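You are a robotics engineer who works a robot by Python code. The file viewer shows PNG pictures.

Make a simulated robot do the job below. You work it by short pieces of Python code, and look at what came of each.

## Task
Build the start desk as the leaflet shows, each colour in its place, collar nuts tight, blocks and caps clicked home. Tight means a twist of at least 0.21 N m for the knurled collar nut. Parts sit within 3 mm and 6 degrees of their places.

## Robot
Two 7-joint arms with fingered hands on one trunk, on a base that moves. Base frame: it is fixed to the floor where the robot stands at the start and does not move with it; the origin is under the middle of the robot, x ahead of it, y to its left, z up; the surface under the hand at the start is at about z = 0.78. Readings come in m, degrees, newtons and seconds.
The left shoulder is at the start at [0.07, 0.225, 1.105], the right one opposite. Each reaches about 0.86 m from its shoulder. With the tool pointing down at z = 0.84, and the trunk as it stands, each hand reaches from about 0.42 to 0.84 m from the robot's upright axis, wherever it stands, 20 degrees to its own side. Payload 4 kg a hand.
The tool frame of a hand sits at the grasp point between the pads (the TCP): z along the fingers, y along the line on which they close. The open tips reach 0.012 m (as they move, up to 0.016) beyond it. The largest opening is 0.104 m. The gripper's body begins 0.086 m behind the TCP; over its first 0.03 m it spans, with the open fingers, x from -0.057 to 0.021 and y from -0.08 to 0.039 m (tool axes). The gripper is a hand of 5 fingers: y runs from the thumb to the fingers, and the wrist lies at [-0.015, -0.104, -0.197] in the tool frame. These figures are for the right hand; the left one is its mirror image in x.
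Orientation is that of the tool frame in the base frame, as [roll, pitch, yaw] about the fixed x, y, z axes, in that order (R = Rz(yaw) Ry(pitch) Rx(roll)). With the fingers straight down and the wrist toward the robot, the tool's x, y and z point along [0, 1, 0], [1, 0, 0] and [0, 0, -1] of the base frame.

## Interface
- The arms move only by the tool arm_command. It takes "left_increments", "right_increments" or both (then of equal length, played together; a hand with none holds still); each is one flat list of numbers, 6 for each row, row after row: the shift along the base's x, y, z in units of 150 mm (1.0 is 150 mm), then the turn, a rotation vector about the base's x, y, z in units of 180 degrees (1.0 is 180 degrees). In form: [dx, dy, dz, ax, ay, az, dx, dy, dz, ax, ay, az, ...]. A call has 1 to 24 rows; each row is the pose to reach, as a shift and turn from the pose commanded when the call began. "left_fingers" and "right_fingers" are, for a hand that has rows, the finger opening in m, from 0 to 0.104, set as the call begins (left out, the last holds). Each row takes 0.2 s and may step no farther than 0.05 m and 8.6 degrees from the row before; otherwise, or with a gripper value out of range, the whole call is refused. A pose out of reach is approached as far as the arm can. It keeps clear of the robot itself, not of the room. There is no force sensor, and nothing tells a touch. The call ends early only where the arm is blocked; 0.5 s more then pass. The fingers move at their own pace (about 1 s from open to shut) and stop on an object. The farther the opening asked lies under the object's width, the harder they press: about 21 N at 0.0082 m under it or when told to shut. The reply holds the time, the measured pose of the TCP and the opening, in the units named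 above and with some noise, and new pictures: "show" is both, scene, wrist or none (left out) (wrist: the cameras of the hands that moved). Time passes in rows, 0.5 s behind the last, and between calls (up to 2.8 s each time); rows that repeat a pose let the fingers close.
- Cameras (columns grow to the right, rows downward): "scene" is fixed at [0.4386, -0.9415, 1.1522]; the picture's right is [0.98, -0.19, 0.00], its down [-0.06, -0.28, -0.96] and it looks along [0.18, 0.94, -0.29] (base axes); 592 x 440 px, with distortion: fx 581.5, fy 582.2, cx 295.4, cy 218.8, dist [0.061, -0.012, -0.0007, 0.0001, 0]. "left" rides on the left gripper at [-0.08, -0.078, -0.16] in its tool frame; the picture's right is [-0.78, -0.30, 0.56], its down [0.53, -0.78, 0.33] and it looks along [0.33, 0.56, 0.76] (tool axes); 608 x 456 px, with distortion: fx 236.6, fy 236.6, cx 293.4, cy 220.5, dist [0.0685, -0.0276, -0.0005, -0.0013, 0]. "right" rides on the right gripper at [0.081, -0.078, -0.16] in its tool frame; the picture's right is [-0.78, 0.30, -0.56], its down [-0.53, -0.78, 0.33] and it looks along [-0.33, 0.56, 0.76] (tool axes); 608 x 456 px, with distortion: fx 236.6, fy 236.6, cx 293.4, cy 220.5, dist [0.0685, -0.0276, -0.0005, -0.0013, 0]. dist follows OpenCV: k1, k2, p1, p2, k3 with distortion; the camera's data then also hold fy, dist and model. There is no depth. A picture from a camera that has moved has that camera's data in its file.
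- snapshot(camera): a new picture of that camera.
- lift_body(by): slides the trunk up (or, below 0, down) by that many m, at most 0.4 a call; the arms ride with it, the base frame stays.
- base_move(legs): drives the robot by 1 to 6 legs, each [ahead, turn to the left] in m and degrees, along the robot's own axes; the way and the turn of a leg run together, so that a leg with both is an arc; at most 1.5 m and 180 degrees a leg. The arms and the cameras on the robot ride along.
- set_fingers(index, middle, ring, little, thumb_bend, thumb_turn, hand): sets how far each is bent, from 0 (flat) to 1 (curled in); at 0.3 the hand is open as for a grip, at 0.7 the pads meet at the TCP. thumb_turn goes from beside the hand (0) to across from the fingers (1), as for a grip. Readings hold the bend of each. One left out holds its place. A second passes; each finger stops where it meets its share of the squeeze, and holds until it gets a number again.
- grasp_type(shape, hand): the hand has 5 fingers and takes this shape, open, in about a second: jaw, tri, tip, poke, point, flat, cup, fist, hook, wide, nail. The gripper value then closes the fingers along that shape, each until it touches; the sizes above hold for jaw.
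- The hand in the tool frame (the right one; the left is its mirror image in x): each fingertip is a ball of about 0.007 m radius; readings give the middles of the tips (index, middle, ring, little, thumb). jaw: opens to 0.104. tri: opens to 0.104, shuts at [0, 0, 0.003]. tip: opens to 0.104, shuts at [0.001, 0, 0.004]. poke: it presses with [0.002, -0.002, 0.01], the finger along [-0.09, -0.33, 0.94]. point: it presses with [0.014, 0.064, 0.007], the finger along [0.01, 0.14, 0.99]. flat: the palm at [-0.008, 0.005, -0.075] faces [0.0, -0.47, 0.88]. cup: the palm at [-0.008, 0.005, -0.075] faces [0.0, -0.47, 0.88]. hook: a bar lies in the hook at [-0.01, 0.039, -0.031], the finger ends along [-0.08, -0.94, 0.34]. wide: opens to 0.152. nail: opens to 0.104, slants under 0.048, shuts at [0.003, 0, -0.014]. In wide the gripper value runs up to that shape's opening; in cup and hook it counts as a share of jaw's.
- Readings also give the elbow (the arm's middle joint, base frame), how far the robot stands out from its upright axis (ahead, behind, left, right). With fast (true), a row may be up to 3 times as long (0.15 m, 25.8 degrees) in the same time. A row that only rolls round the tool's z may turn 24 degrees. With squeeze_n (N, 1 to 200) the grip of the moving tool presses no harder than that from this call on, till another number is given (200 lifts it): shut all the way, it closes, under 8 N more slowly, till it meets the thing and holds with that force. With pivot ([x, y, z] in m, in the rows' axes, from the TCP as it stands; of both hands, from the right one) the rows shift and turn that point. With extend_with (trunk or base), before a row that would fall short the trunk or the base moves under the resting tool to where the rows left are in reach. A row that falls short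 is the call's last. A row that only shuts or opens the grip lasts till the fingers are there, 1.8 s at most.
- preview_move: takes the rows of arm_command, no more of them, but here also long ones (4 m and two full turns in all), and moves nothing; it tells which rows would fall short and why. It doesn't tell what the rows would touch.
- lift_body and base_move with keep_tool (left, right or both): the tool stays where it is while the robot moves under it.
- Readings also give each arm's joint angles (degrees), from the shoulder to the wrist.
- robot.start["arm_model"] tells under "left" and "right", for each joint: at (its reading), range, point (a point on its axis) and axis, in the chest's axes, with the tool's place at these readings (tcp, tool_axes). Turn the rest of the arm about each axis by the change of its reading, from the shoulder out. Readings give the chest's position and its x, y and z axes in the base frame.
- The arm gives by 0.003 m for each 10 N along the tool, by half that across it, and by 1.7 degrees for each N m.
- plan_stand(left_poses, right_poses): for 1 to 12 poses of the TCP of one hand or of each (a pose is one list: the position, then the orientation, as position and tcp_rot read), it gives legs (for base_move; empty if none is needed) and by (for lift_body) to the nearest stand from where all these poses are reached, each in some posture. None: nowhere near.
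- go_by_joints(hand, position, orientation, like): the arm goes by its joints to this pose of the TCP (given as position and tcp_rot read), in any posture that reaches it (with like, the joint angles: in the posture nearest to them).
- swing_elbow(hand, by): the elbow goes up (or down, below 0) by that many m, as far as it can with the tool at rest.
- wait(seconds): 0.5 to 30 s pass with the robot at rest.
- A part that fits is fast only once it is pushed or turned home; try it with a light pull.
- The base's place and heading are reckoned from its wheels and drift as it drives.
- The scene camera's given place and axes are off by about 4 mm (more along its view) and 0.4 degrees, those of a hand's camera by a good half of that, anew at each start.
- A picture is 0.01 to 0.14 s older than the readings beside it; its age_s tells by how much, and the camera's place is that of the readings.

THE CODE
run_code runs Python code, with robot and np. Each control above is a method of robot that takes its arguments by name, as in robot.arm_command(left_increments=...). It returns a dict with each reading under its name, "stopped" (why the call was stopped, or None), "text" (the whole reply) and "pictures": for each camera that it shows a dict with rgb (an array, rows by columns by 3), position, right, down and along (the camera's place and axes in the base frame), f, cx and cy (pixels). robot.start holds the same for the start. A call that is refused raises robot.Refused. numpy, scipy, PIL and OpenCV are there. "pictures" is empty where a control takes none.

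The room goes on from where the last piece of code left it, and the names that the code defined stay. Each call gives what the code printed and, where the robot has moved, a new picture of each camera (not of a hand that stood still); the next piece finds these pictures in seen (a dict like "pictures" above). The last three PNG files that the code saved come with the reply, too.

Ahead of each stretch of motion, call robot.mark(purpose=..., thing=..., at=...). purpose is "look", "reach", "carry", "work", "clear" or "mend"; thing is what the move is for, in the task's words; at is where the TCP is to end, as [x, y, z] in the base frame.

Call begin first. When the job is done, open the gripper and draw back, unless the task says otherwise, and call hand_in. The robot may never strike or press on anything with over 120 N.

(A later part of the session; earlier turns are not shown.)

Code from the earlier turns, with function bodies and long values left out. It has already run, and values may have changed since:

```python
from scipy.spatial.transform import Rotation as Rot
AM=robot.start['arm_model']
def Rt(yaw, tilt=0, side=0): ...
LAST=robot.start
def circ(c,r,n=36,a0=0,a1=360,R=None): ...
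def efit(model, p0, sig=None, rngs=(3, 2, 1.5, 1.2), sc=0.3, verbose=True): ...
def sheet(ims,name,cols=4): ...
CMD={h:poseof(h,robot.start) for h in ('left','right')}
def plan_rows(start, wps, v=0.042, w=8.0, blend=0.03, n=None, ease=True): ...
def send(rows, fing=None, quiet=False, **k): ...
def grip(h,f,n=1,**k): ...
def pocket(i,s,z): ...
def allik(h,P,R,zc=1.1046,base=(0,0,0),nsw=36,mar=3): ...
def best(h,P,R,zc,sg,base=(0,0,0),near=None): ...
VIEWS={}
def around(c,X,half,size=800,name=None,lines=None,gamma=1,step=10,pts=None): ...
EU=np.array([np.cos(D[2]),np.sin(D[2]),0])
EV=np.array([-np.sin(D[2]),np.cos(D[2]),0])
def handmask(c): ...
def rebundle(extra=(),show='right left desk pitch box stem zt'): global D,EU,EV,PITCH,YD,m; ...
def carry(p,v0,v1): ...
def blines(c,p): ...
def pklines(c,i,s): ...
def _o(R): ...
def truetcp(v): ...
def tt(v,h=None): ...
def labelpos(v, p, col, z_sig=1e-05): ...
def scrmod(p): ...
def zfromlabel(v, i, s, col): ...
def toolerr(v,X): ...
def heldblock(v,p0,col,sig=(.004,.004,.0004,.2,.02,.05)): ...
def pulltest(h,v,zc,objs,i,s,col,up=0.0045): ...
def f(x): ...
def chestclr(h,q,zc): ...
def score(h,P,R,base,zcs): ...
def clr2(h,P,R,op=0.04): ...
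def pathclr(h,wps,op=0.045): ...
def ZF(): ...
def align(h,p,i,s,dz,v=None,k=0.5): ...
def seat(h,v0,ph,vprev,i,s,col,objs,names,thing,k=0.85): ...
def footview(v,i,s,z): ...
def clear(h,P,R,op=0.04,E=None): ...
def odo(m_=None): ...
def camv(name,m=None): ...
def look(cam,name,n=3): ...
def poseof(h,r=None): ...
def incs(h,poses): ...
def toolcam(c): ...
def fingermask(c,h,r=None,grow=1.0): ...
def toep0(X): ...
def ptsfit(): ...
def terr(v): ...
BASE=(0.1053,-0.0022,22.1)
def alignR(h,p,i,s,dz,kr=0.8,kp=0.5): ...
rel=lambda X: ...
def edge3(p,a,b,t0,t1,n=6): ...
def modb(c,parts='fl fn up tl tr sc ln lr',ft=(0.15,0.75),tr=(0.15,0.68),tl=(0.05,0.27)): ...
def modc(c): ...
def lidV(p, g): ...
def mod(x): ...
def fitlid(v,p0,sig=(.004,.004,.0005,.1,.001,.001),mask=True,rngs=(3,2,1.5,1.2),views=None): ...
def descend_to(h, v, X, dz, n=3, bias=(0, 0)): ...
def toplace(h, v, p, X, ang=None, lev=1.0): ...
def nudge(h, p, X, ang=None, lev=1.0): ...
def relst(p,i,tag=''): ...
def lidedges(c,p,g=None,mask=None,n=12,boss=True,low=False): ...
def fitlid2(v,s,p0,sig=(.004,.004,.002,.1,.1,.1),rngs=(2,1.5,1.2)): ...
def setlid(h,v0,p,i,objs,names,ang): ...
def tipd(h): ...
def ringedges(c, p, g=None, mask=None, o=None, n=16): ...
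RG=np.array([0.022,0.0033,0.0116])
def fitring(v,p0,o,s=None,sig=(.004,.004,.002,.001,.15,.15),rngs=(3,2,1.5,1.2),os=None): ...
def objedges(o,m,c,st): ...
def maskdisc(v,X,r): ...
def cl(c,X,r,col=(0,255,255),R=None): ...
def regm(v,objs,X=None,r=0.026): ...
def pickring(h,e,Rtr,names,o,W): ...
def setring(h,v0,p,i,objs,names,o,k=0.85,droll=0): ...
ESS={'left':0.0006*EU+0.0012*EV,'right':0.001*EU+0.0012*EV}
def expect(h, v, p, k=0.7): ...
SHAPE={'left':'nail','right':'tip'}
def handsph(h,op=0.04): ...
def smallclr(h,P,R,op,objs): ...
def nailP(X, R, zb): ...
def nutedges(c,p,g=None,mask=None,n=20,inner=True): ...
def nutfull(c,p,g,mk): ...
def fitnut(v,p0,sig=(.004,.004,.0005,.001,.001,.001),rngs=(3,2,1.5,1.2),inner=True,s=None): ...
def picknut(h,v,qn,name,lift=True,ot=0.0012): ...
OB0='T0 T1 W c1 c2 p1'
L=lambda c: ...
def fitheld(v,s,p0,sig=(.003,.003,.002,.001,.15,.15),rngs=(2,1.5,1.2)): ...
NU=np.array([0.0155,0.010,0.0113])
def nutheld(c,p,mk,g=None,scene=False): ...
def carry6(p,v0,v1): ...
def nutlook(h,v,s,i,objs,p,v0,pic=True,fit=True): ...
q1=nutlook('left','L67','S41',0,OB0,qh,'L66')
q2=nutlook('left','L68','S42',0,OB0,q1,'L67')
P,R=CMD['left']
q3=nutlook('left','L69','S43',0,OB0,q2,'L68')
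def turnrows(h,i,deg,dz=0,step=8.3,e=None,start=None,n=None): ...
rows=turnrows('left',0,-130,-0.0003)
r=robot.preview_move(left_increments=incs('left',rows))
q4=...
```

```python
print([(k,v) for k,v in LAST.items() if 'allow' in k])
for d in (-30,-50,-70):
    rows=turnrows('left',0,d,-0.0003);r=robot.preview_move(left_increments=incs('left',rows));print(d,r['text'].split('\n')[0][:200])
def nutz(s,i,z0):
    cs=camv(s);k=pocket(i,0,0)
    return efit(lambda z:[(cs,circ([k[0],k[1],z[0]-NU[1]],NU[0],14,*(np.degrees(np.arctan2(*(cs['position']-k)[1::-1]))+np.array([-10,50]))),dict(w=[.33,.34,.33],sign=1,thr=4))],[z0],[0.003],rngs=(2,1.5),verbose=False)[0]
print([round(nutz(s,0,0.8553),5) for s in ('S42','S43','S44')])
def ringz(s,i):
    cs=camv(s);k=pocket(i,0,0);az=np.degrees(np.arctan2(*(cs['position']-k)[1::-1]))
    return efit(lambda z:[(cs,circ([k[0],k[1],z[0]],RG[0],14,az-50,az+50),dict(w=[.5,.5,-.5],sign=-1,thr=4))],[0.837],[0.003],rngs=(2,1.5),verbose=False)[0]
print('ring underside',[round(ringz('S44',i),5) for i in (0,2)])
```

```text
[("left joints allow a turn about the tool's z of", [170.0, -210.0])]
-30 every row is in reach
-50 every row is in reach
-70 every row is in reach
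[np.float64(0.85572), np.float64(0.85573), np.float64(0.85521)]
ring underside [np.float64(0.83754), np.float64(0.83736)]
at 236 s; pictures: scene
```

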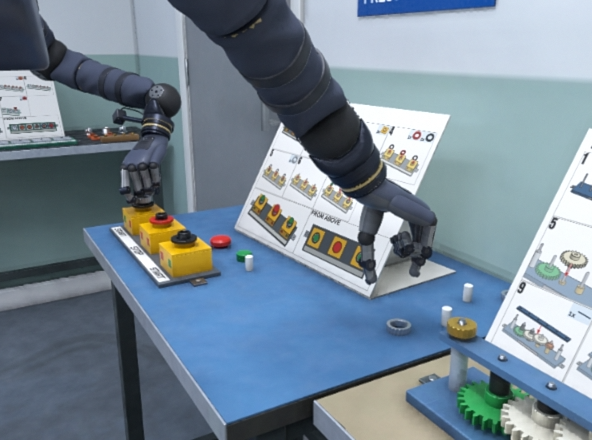

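```python
rows=turnrows('left',0,-70,-0.0002)
print(clear('left',*rows[-1],0.035))
robot.mark(purpose='work',thing='collar nut',at=rows[-1][0].tolist())
send({'left':rows});tipd('left');print(LAST['left_elbow'],[(k,v) for k,v in LAST.items() if 'allow' in k])
q5=nutlook('left','L71','S45',0,'T0 W',q4,'L70');print(nutz('S45',0,0.855))
```

```text
{'leaf': (0.142, 20), 'belt': (0.636, 20), 'wall': (0.307, 21)}
left t=238.7 P [0.34406163538734297, 0.24143597144820753, 0.8380999999999998] rpy [179.1, -5.0, -99.3] err mm [0.9, 2.1, 2.0] deg [-0.3, 0.3, 0.1] open 0.0279 q [53, 28, -92, 99, 83, -103, -139] chest 1.295
tips [-0.0021  0.0204 -0.0138] [-0.0009 -0.0213 -0.016 ] apart 0.0417
[0.2517, 0.4547, 1.1133] [("left joints allow a turn about the tool's z of", [90.0, -290.0])]
L71 jit [1.0, -0.2, -0.4, 0.1, 2.6, -1.3] {'T0': 0.23, 'W': 0.48}
L71 true TCP [0.3442, 0.2407, 0.8379] minus cmd uvz mm [1.4, 1.0, 1.7] rot [-0.29, 0.23, 0.09]
pred u 0.2 v 0.5 z 0.8547 yaw -18.7 pitch 2.3 roll 0.8
fit [0.3425, 0.2408, 0.8548, 0.0, 0.0292, -0.0192] sd [0.0002, 0.0001, 0.0002, 0.001, 0.0208, 0.0137] n 34 mad 0.12
fit u -0.3 v 0.3 z 0.8548 yaw -18.7 pitch 1.7 roll -1.1
target in tool mm [  1.7   2.  -16.9]
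0.8550566268334413
at 239 s; pictures: scene, left, a.png
```

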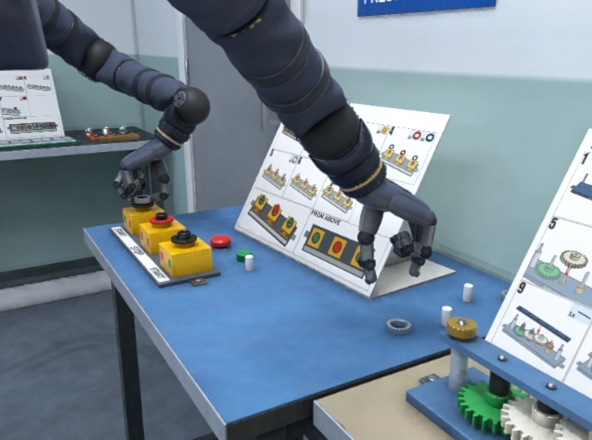

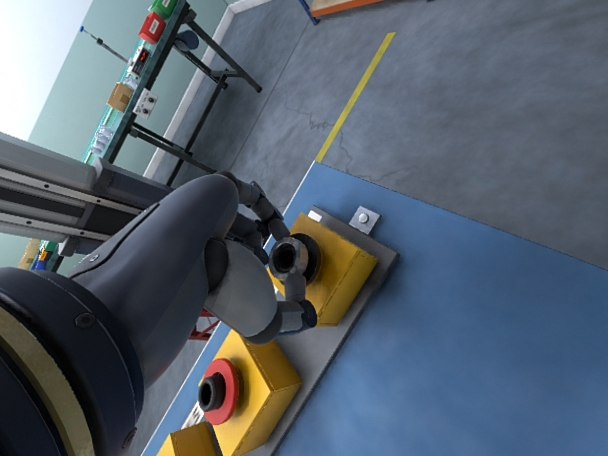

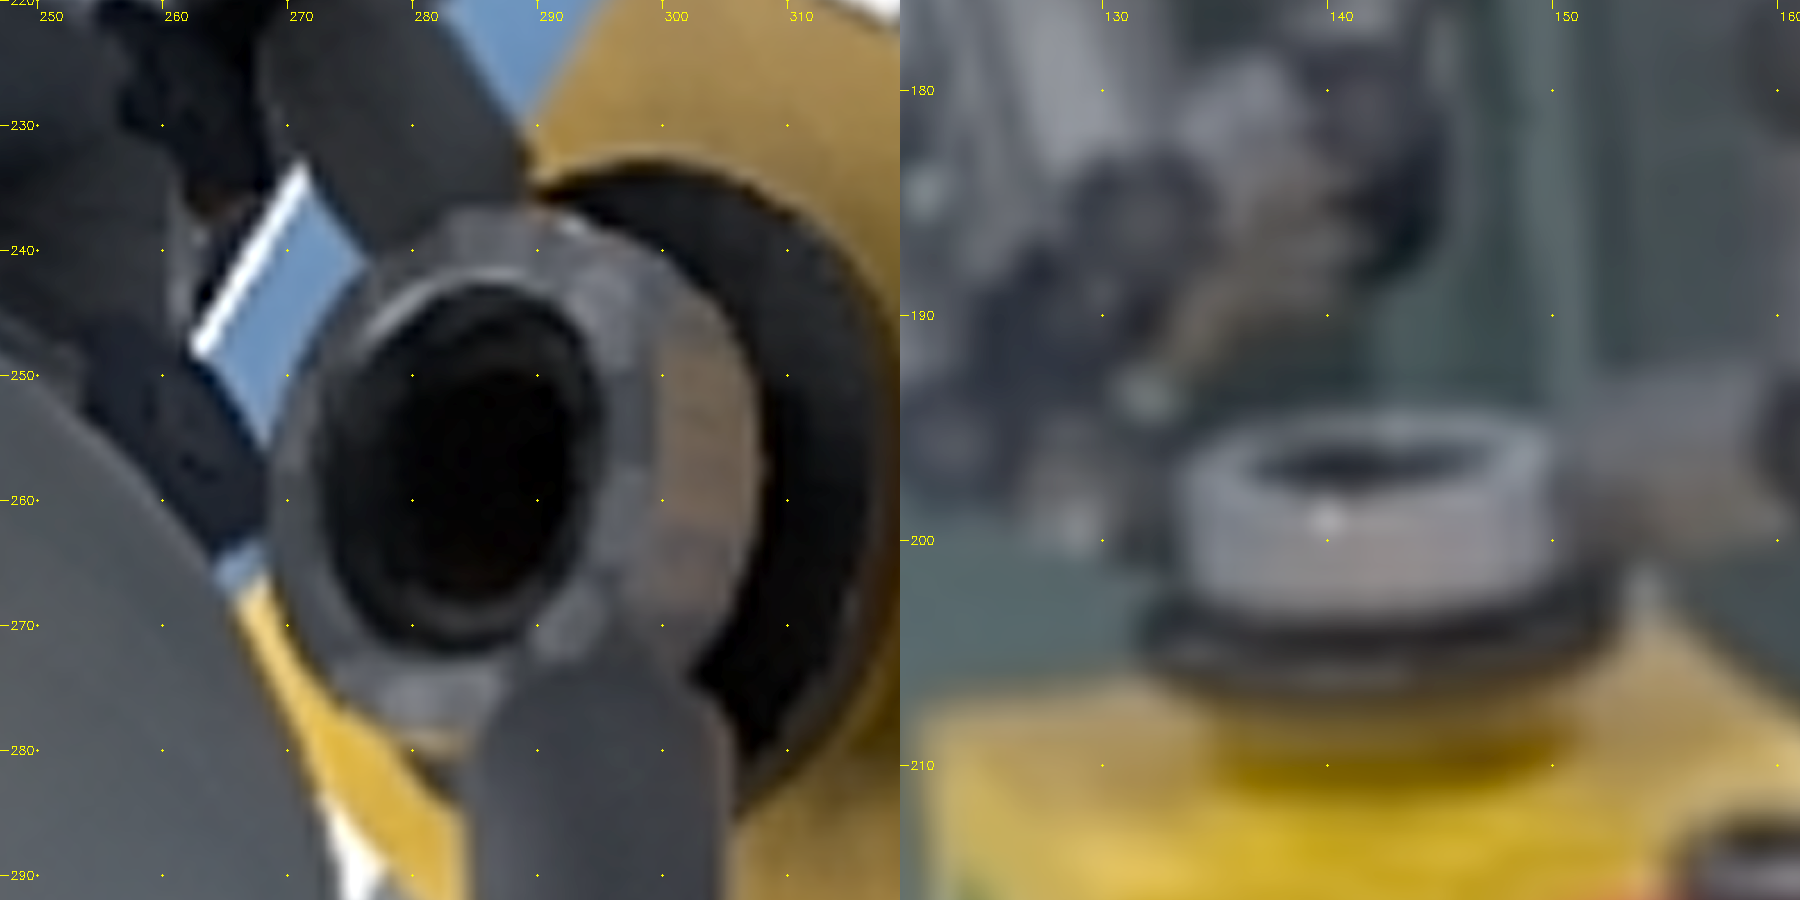

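```python
import inspect
print(ESS,SHAPE)
look('scene','S46',4);look('left','L72',3)
cs=camv('S46');c=camv('L72');k=pocket(0,0,0.85)
sheet([around(cs,k,40,size=900,gamma=0.7),around(c,k,60,size=900,gamma=0.8)],'a.png',2)
from PIL import Image
Image.fromarray(np.clip(VIEWS['S46']['rgb'],0,255).astype(np.uint8)).resize((1184,880)).save('b.png')
```

```text
{'left': array([-0.00032471,  0.00157942,  0.        ]), 'right': array([0.0005614 , 0.00145768, 0.        ])} {'left': 'nail', 'right': 'tip'}
at 239 s; pictures: a.png, b.png
```

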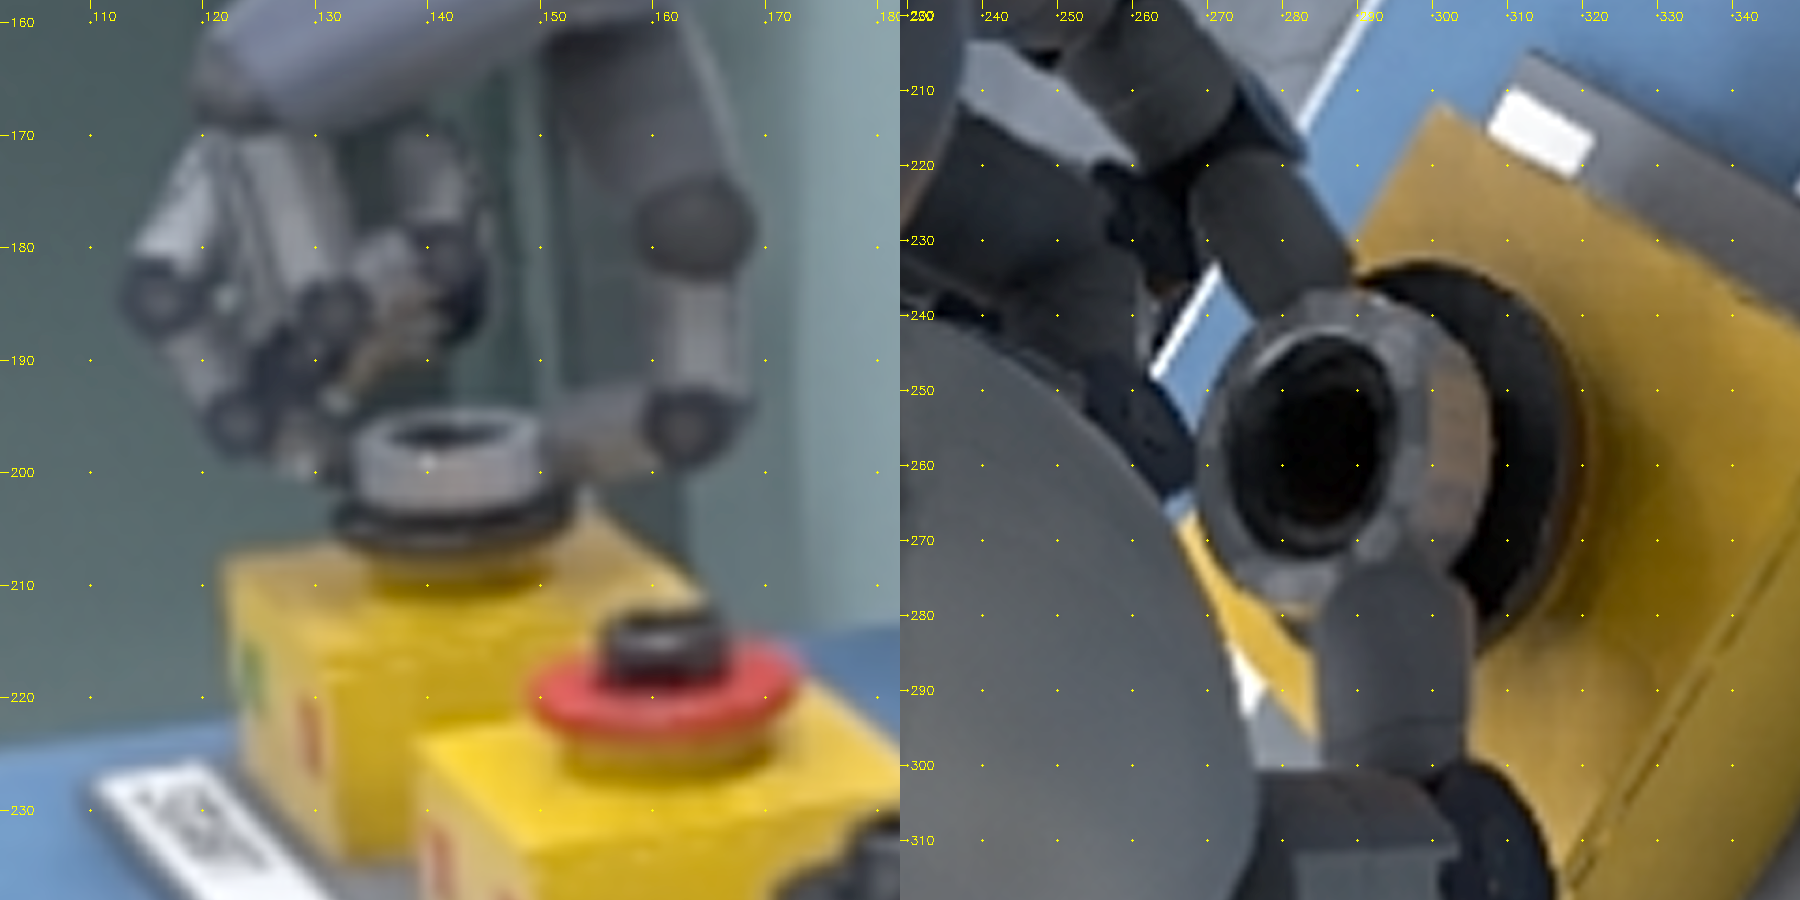

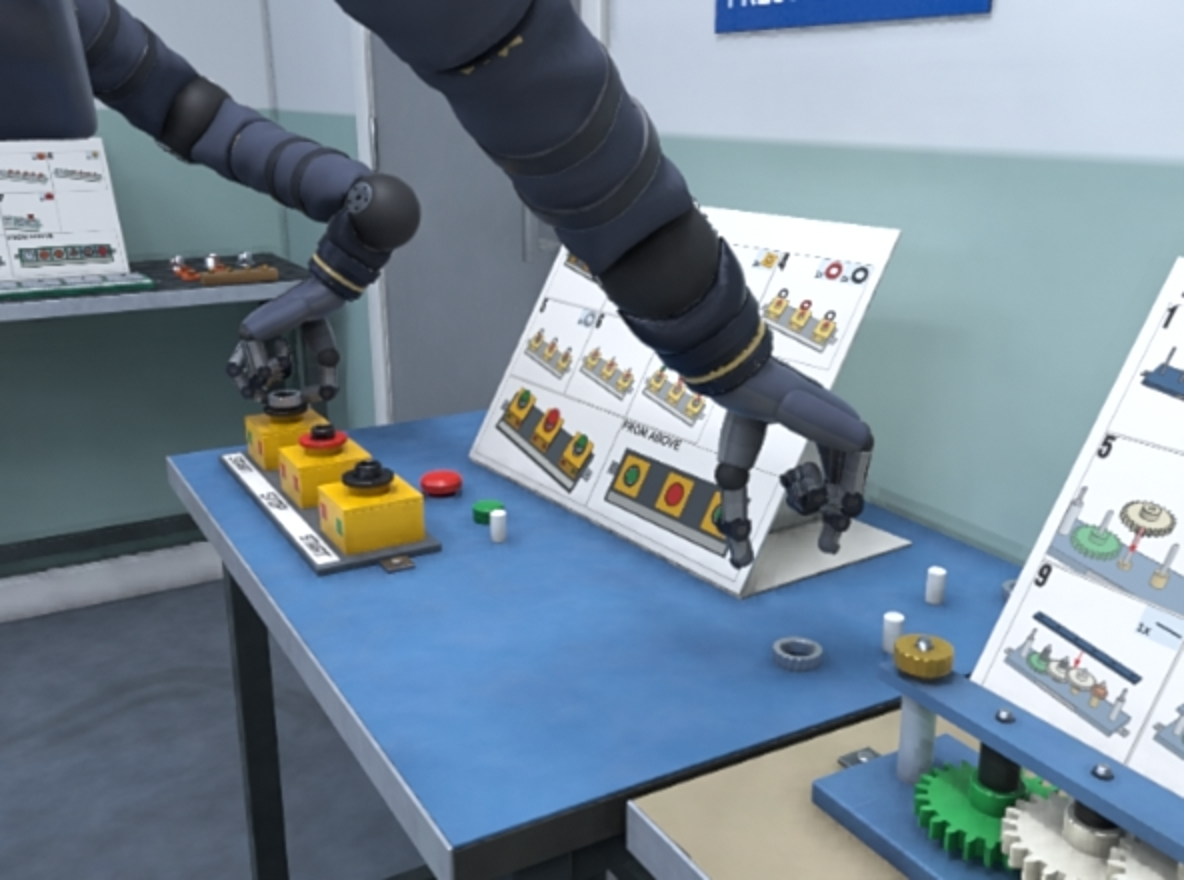

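```python
tt('L71');print(q5,nutz('S46',0,0.855))
A=pocket(0,0,0.8385)-ESS['left']
for y in range(-170,190,20):
    R=Rt(y)
    so=allik('left',A,R,1.295,BASE,nsw=48)
    b=best('left',A,R,1.295,-1,BASE)
    if b is None: print(y,None,len(so));continue
    print(y,np.round(b[0]).astype(int).tolist(),b[1].round(2),'chest %.3f'%chestclr('left',b[0],1.295),{k:v[0] for k,v in clear('left',A,R,0.04,b[1]).items()})
print(np.array(AM['left']['range']).tolist())
```

```text
L71 true TCP [0.3442, 0.2407, 0.8379] minus cmd uvz mm [1.4, 1.0, 1.7] rot [-0.29, 0.23, 0.09]
[ 3.42466527e-01  2.40763558e-01  8.54846889e-01  1.25048576e-23
  2.91719974e-02 -1.91928238e-02] 0.8550535864589534
-170 [-15, -8, -31, 114, -54, -109, 91] [0.04 0.15 0.98] chest 0.009 {'leaf': 0.173, 'belt': 0.622, 'wall': 0.357}
-150 [73, 14, -124, 109, 74, -96, -157] [0.35 0.41 1.19] chest 0.148 {'leaf': 0.148, 'belt': 0.621, 'wall': 0.329}
-130 [73, 16, -121, 104, 84, -92, -148] [0.34 0.42 1.19] chest 0.180 {'leaf': 0.141, 'belt': 0.614, 'wall': 0.313}
-110 [68, 22, -113, 101, 88, -93, -138] [0.31 0.44 1.17] chest 0.192 {'leaf': 0.149, 'belt': 0.62, 'wall': 0.311}
-90 [62, 28, -103, 99, 90, -92, -127] [0.28 0.46 1.15] chest 0.201 {'leaf': 0.144, 'belt': 0.639, 'wall': 0.31}
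-70 [55, 33, -92, 99, 91, -90, -116] [0.24 0.47 1.13] chest 0.205 {'leaf': 0.143, 'belt': 0.668, 'wall': 0.3}
-50 [53, 39, -90, 101, 94, -80, -104] [0.21 0.49 1.13] chest 0.204 {'leaf': 0.159, 'belt': 0.677, 'wall': 0.302}
-30 [42, 44, -77, 104, 90, -75, -91] [0.16 0.5  1.11] chest 0.205 {'leaf': 0.17, 'belt': 0.671, 'wall': 0.316}
-10 [37, 50, -74, 109, 87, -64, -76] [0.13 0.51 1.12] chest 0.185 {'leaf': 0.166, 'belt': 0.67, 'wall': 0.341}
10 [22, 52, -58, 115, 76, -59, -59] [0.08 0.5  1.1 ] chest 0.147 {'leaf': 0.158, 'belt': 0.671, 'wall': 0.374}
30 [15, 55, -56, 120, 62, -48, -35] [0.05 0.5  1.1 ] chest 0.109 {'leaf': 0.156, 'belt': 0.664, 'wall': 0.388}
50 [10, 56, -57, 125, 39, -43, -3] [0.03 0.5  1.1 ] chest 0.081 {'leaf': 0.159, 'belt': 0.663, 'wall': 0.387}
70 [10, 56, -63, 129, 13, -48, 34] [0.03 0.49 1.1 ] chest 0.073 {'leaf': 0.151, 'belt': 0.67, 'wall': 0.393}
90 [6, 51, -63, 131, -3, -62, 56] [0.02 0.47 1.08] chest 0.070 {'leaf': 0.148, 'belt': 0.683, 'wall': 0.387}
110 [-9, 38, -49, 131, -15, -75, 59] [-0.01  0.4   1.03] chest 0.048 {'leaf': 0.154, 'belt': 0.693, 'wall': 0.383}
130 [-17, 22, -40, 129, -28, -84, 62] [-0.03  0.31  0.99] chest 0.008 {'leaf': 0.166, 'belt': 0.658, 'wall': 0.386}
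150 [-20, 9, -37, 125, -40, -92, 69] [-0.02  0.23  0.98] chest -0.002 {'leaf': 0.179, 'belt': 0.632, 'wall': 0.396}
170 [-18, 1, -36, 120, -48, -102, 81] [0.01 0.19 0.98] chest 0.011 {'leaf': 0.191, 'belt': 0.619, 'wall': 0.394}
[[-66.0, 170.0], [-23.0, 147.0], [-147.0, 147.0], [2.0, 144.0], [-164.0, 164.0], [-115.0, 115.0], [-172.0, 172.0]]
at 239 s; pictures: none, as the robot has not moved
```

```python
def backrows(h,i,y0,y1,z,step=20):
    # two short rows to stand upright on the stem's axis, then pure rolls
    A=pocket(i,0,z)-ESS[h];P,R=CMD[h];s=np.sign(y1-y0)
    rows=plan_rows(CMD[h],[(A,Rt(y0+s*9))],n=2,ease=False)
    n=int(np.ceil(abs(y1-y0-s*9)/step+0.7));w=np.ones(n);w[0]=0.75;w[-1]=0.55
    return rows+[(A,Rt(y0+s*9+(y1-y0-s*9)*t)) for t in np.cumsum(w)/w.sum()]
rows=backrows('left',0,-100,100,0.8364)
print(len(rows))
r=robot.preview_move(left_increments=incs('left',rows));print(r['text'][:400])
robot.mark(purpose='work',thing='collar nut',at=rows[-1][0].tolist())
send({'left':[CMD['left']]+rows},{'left':0.043})
look('left','L73',3);regm('L73','T0 T1 W',pocket(0,0,0.852),0.022);tt('L73');look('scene','S47',4)
print('nut z',nutz('S47',0,0.855));toolerr('L73',pocket(0,0,0.855))
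cs=camv('S47');c=camv('L73');k=pocket(0,0,0.85)
sheet([around(cs,k,40,size=900,gamma=0.7),around(c,k,60,size=900,gamma=0.8)],'a.png',2)
```

```text
13
left hand would fall short: row 12, 13 (row 12: joint 3, 7 at its end (1 is at the shoulder); short by 0.002 m and 74.0 degrees; another posture of the arm reaches the last pose; with extend_with the robot looks for a place from which the rows are in reach)
left fingertips at the last pose, as now bent (base frame): [[0.365, 0.245, 0.851], [0.34, 0.252, 0.896], [0.335, 0.267, 0.902], [0.331, 0.279
left t=242.9 P [0.345259600790937, 0.24122412506095553, 0.8370999999999998] rpy [-179.9, 0.1, 100.7] err mm [2.1, 2.2, 0.7] deg [-0.1, 0.1, 0.1] open 0.0431 q [-12, 39, -44, 132, -8, -68, 48] chest 1.293
L73 jit [0.3, -0.4, -0.3, 0.1, 0.5, -2.2] {'T0': 0.05, 'T1': 0.15, 'W': 0.08}
L73 true TCP [0.3435, 0.2407, 0.8379] minus cmd uvz mm [0.9, 1.5, 1.5] rot [-0.26, -0.1, 0.21]
nut z 0.8551213914324413
target in tool mm [ -0.1  -0.7 -17.1]
at 243 s; pictures: scene, left, a.png
```

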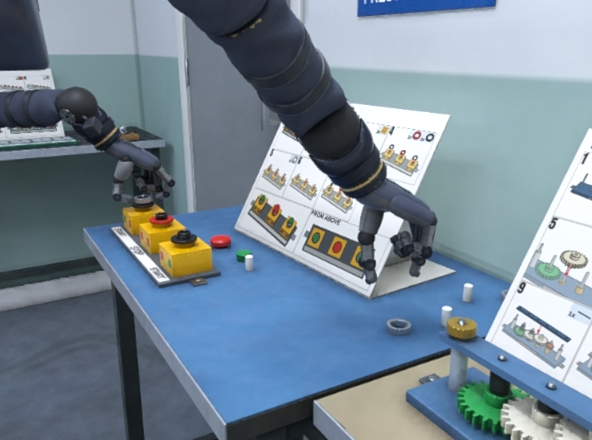

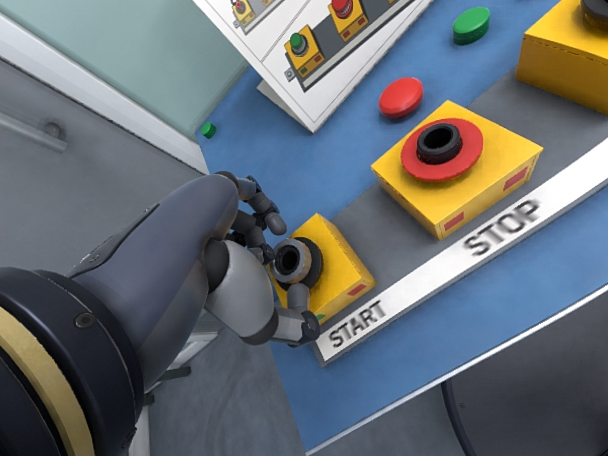

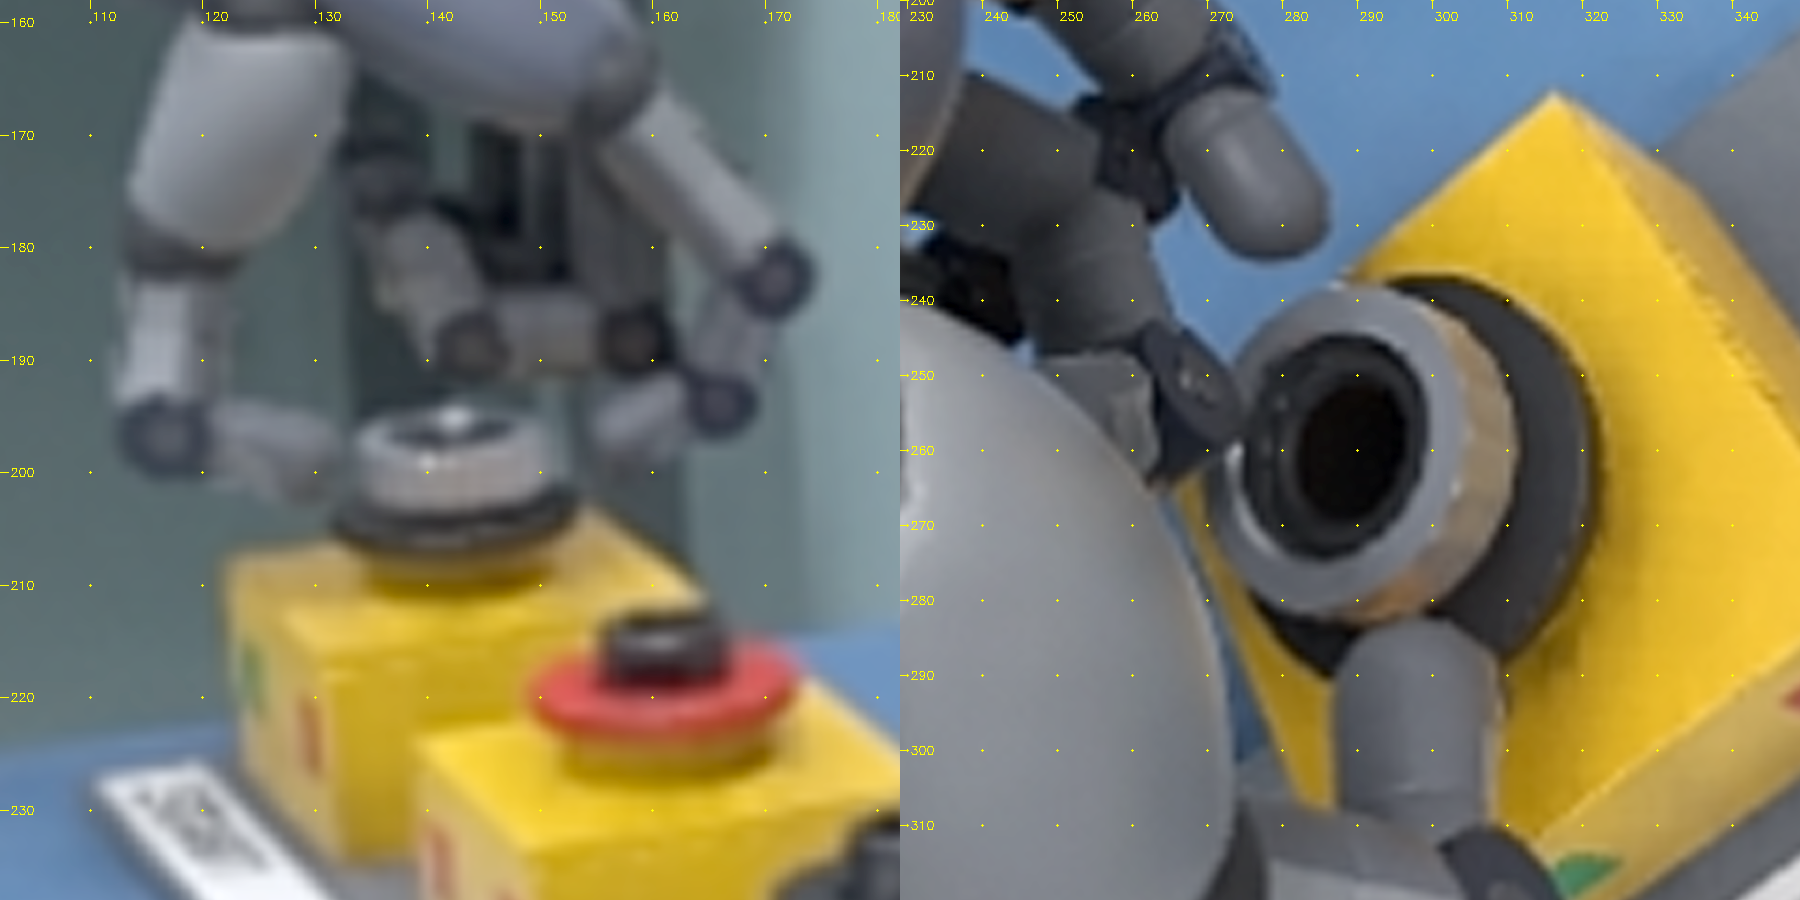

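```python
def incs(h,poses):
    p0,R0_=CMD[h];rows=[];Rz,t=odo();prev=np.zeros(3)
    for P,R in poses:
        rv=Rot.from_matrix(R@R0_.T).as_rotvec();a=np.linalg.norm(rv)
        if a>1e-3:
            alt=rv*(1-2*np.pi/a)
            if np.linalg.norm(alt-prev)<np.linalg.norm(rv-prev): rv=alt
        prev=rv
        rows+=[float(x) for x in Rz.T@(np.array(P)-p0)/0.15]+[float(x) for x in Rz.T@rv/np.pi]
    return rows
def rollrows(h,y0,y1,step=15,start=None):
    A=(start or CMD[h])[0];n=int(np.ceil(abs(y1-y0)/step+0.9));w=np.ones(n);w[0]=0.55;w[-1]=0.55
    return [(A.copy(),Rt(y0+(y1-y0)*t)) for t in np.cumsum(w)/w.sum()]
tipd('left')
rows=rollrows('left',100,-140);print(len(rows))
r=robot.preview_move(left_increments=incs('left',rows));print(r['text'][:300])
if 'fall short' not in r['text']:
    grip('left',0.0,squeeze_n=10);tipd('left')
    send({'left':rows});tipd('left')
    look('left','L74',3);regm('L74','T0 W',pocket(0,0,0.852),0.022);tt('L74');look('scene','S48',4)
    print('nut z',nutz('S48',0,0.854));toolerr('L74',pocket(0,0,0.855))
    cs=camv('S48');c=camv('L74');k=pocket(0,0,0.85)
    sheet([around(cs,k,40,size=900,gamma=0.7),around(c,k,60,size=900,gamma=0.8)],'a.png',2)
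```

```text
tips [-0.0009  0.0286 -0.0133] [-0.0011 -0.0285 -0.0155] apart 0.0571
17
every row is in reach
left fingertips at the last pose, as now bent (base frame): [[0.325, 0.266, 0.851], [0.339, 0.235, 0.884], [0.329, 0.222, 0.893], [0.321, 0.213, 0.899], [0.363, 0.222, 0.852]]
left t=244.4 P [0.3447576491708841, 0.24102907488503603, 0.8382999999999999] rpy [-179.9, 0.1, 100.4] err mm [1.6, 2.1, 1.9] deg [-0.1, 0.1, -0.2] open 0.0257 q [-12, 39, -44, 131, -8, -68, 48] chest 1.293
tips [-0.002   0.019  -0.0135] [-0.0019 -0.0231 -0.0146] apart 0.0421
left t=248.2 P [0.3435498036429768, 0.24024097008190742, 0.8377999999999999] rpy [179.9, -0.1, -139.4] err mm [0.4, 1.3, 1.4] deg [0.0, 0.1, 0.0] open 0.0247 q [68, 18, -117, 106, 75, -100, -154] chest 1.295
tips [-0.002   0.02   -0.0133] [-0.0009 -0.022  -0.015 ] apart 0.0420
L74 jit [1.4, -0.5, -0.0, 1.1, 3.4, -1.8] {'T0': 0.1, 'W': 0.41}
L74 true TCP [0.3441, 0.2406, 0.837] minus cmd uvz mm [1.4, 1.2, 0.6] rot [0.03, -0.03, -0.12]
nut z 0.8543281758081249
target in tool mm [  0.9   0.8 -18. ]
at 248 s; pictures: scene, left, a.png
```

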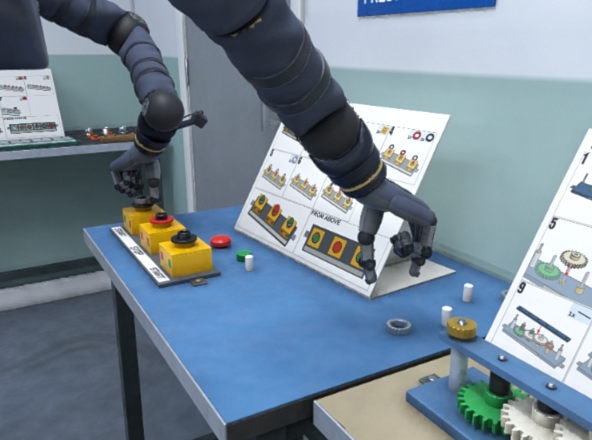

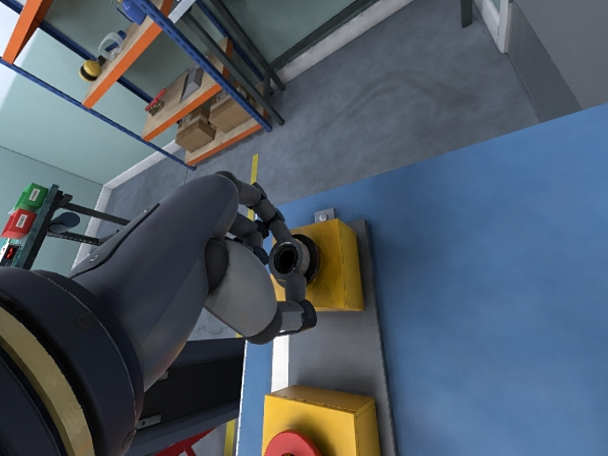

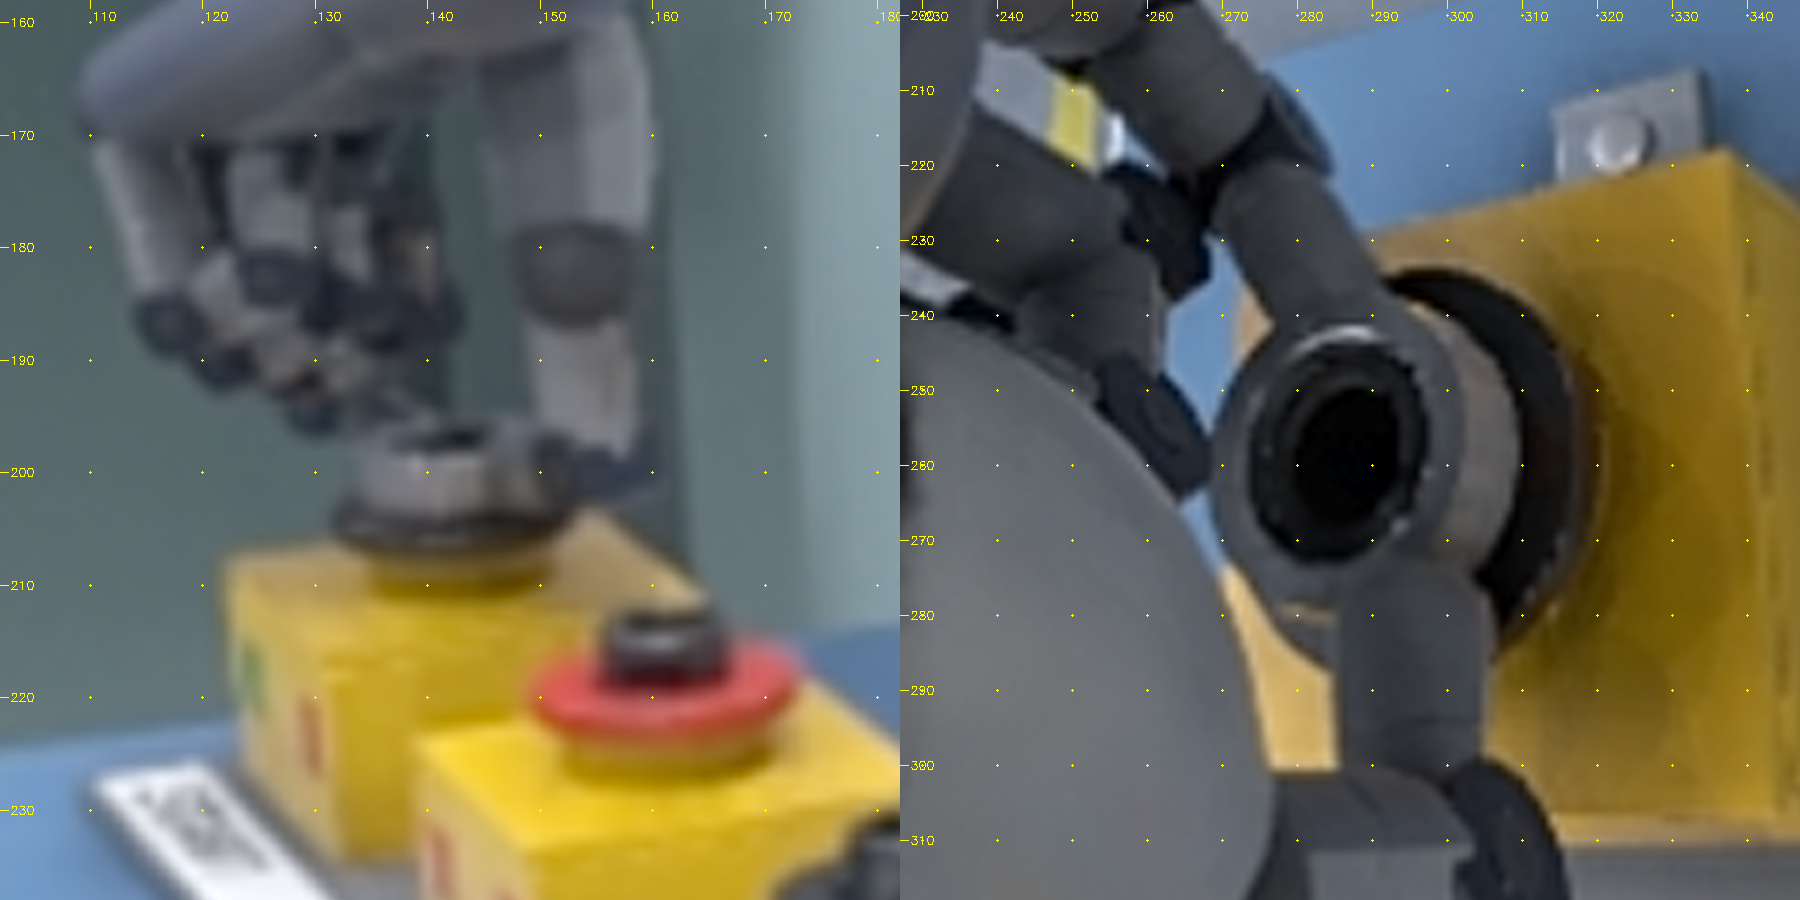

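```python
def yawof(h):
    R=CMD[h][1];return np.degrees(np.arctan2(R[1,0],R[0,0]))
def windback(h,i,y0,y1,z,op=0.043,step=21):
    A=pocket(i,0,z)-ESS[h]
    rows=[(A,Rt(y0))]+rollrows(h,y0,y1,step,start=(A,None))
    robot.mark(purpose='work',thing='collar nut',at=A.tolist())
    return send({h:rows},{h:op})
def stroke(h,y0,y1,sq=10,step=16):
    grip(h,0.0,squeeze_n=sq);tipd(h)
    send({h:rollrows(h,y0,y1,step)});tipd(h)
def nutpic(h,v,s,i,z0):
    look(h,v,3);look('scene',s,4);z=nutz(s,i,z0);print('nut z %.5f'%z)
    cs=camv(s);c=camv(v);k=pocket(i,0,0.85)
    sheet([around(cs,k,30,size=900,gamma=0.7),around(c,k,50,size=900,gamma=0.8)],'a.png',2);return z
windback('left',0,-140,108,0.8358)
look('scene','S49',4);print('nut z %.5f'%nutz('S49',0,0.854))
rows=rollrows('left',108,-150,16)
r=robot.preview_move(left_increments=incs('left',rows));print(r['text'][:200])
if 'fall short' not in r['text']:
    stroke('left',108,-150)
    nutpic('left','L75','S50',0,0.8535)
r=robot.snapshot(camera='left');print([k for k in r.keys()])
```

```text
left t=252.9 P [0.34494281922249037, 0.2395271720746025, 0.8351999999999999] rpy [179.8, 0.0, 108.6] err mm [1.8, 0.5, -0.6] deg [0.1, -0.2, 0.0] open 0.0427 q [-6, 40, -53, 131, -14, -74, 62] chest 1.296
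nut z 0.85436
every row is in reach
left fingertips at the last pose, as now bent (base frame): [[0.33, 0.269, 0.85], [0.338, 0.235, 0.884], [0.326, 0.225, 0.892], [0.317, 0.218, 0.899], [0.359, 0.219, 0.852]]
left t=254.4 P [0.34494281922249037, 0.2395271720746025, 0.8354999999999999] rpy [179.9, 0.0, 108.5] err mm [1.8, 0.5, -0.3] deg [0.0, -0.1, -0.1] open 0.0268 q [-6, 40, -53, 131, -14, -74, 62] chest 1.296
tips [-0.0034  0.02   -0.0137] [-0.002  -0.0222 -0.0146] apart 0.0422
left t=258.5 P [0.3450447903663911, 0.2397261743002473, 0.8350999999999998] rpy [-179.7, 0.0, -149.5] err mm [1.9, 0.7, -0.7] deg [-0.3, -0.1, -0.1] open 0.0262 q [69, 16, -120, 109, 71, -100, -159] chest 1.295
tips [-0.0027  0.0201 -0.013 ] [-0.0012 -0.022  -0.0147] apart 0.0421
nut z 0.85429
['stopped', 'text', 'taken', 'pictures']
at 258 s; pictures: scene, left, a.png
```

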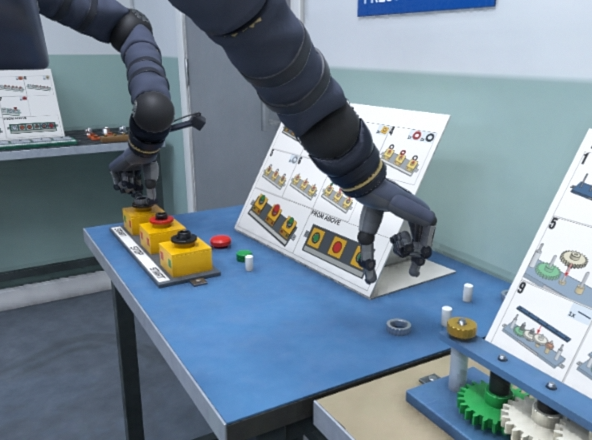

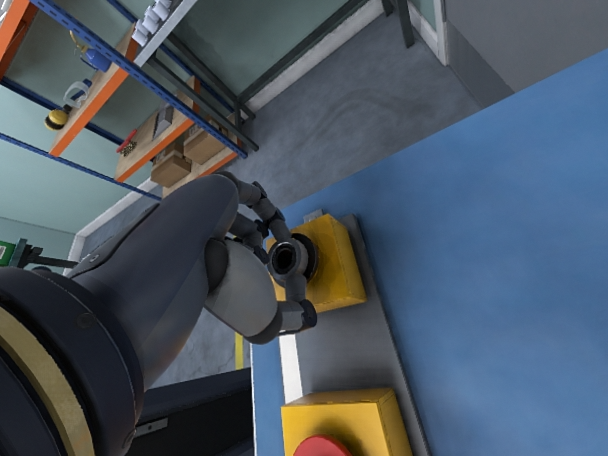

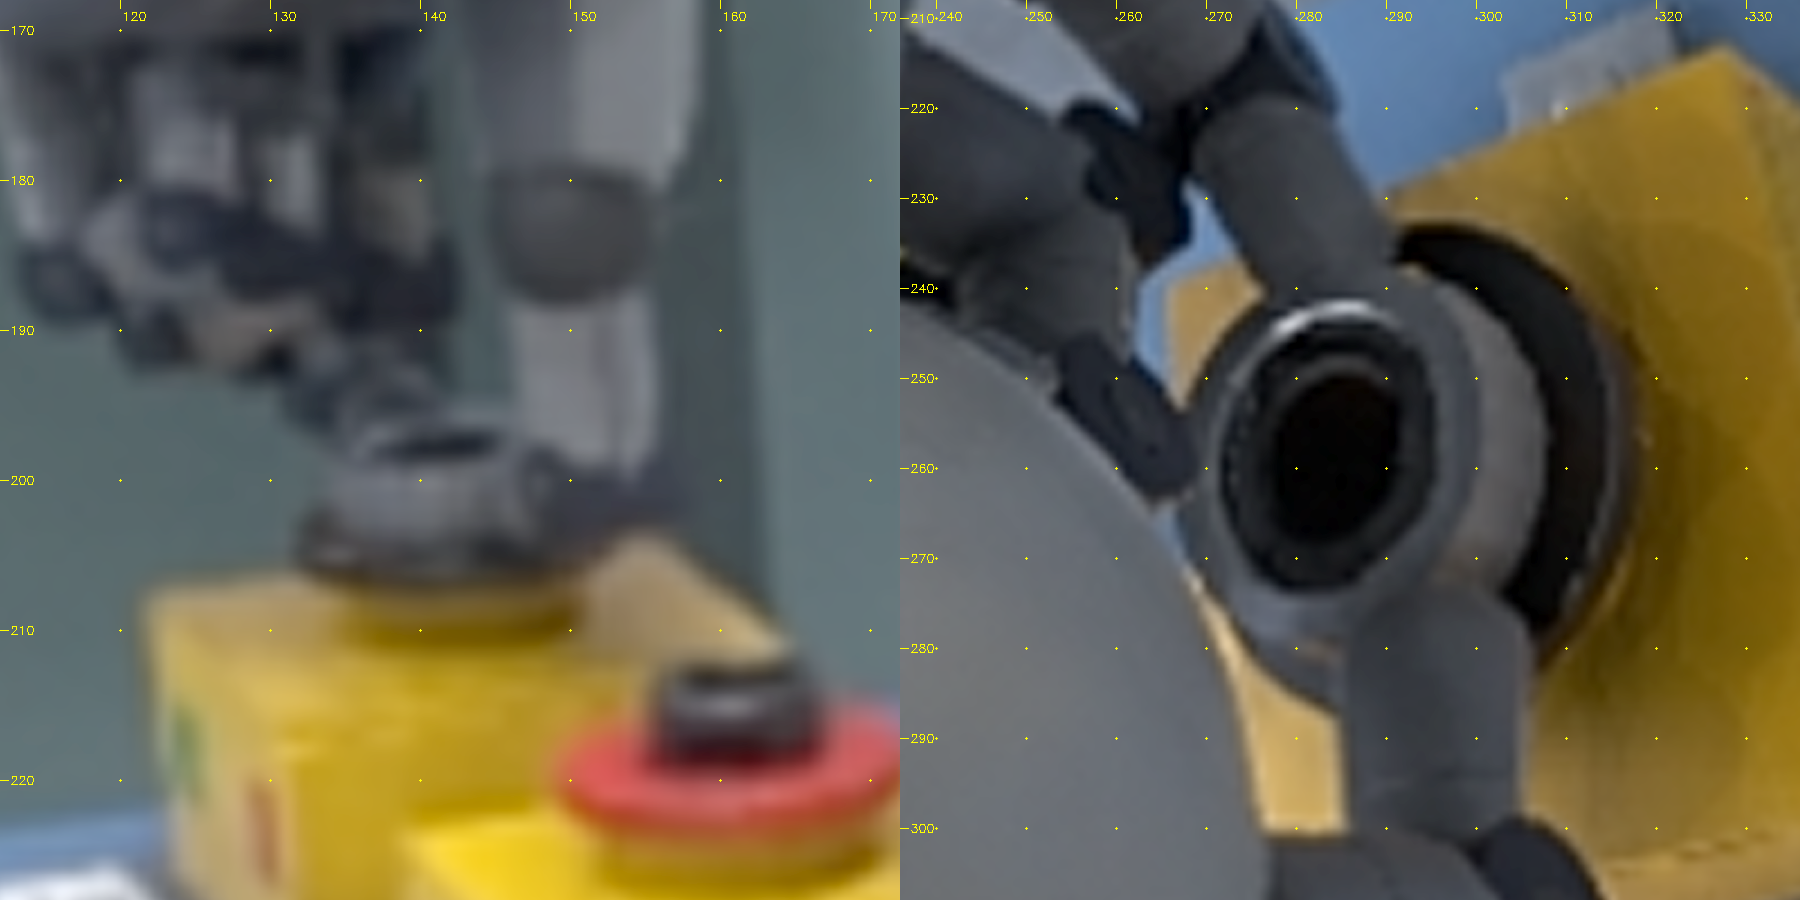

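```python
k=pocket(0,0,0.848)
ims=[around(camv(s),k,16,size=600,gamma=0.7) for s in ['S46','S47','S48','S49','S50']]
look('scene','S50b',16);ims.append(around(camv('S50b'),k,16,size=600,gamma=0.7))
sheet(ims,'a.png',3)
print([s for s in VIEWS if s.startswith('S')][-14:])
print(r['text'],r['taken'])
```

```text
['S38', 'S39', 'S40', 'S41', 'S42', 'S43', 'S44', 'S45', 'S46', 'S47', 'S48', 'S49', 'S50', 'S50b']
taken 
at 258 s; pictures: a.png
```

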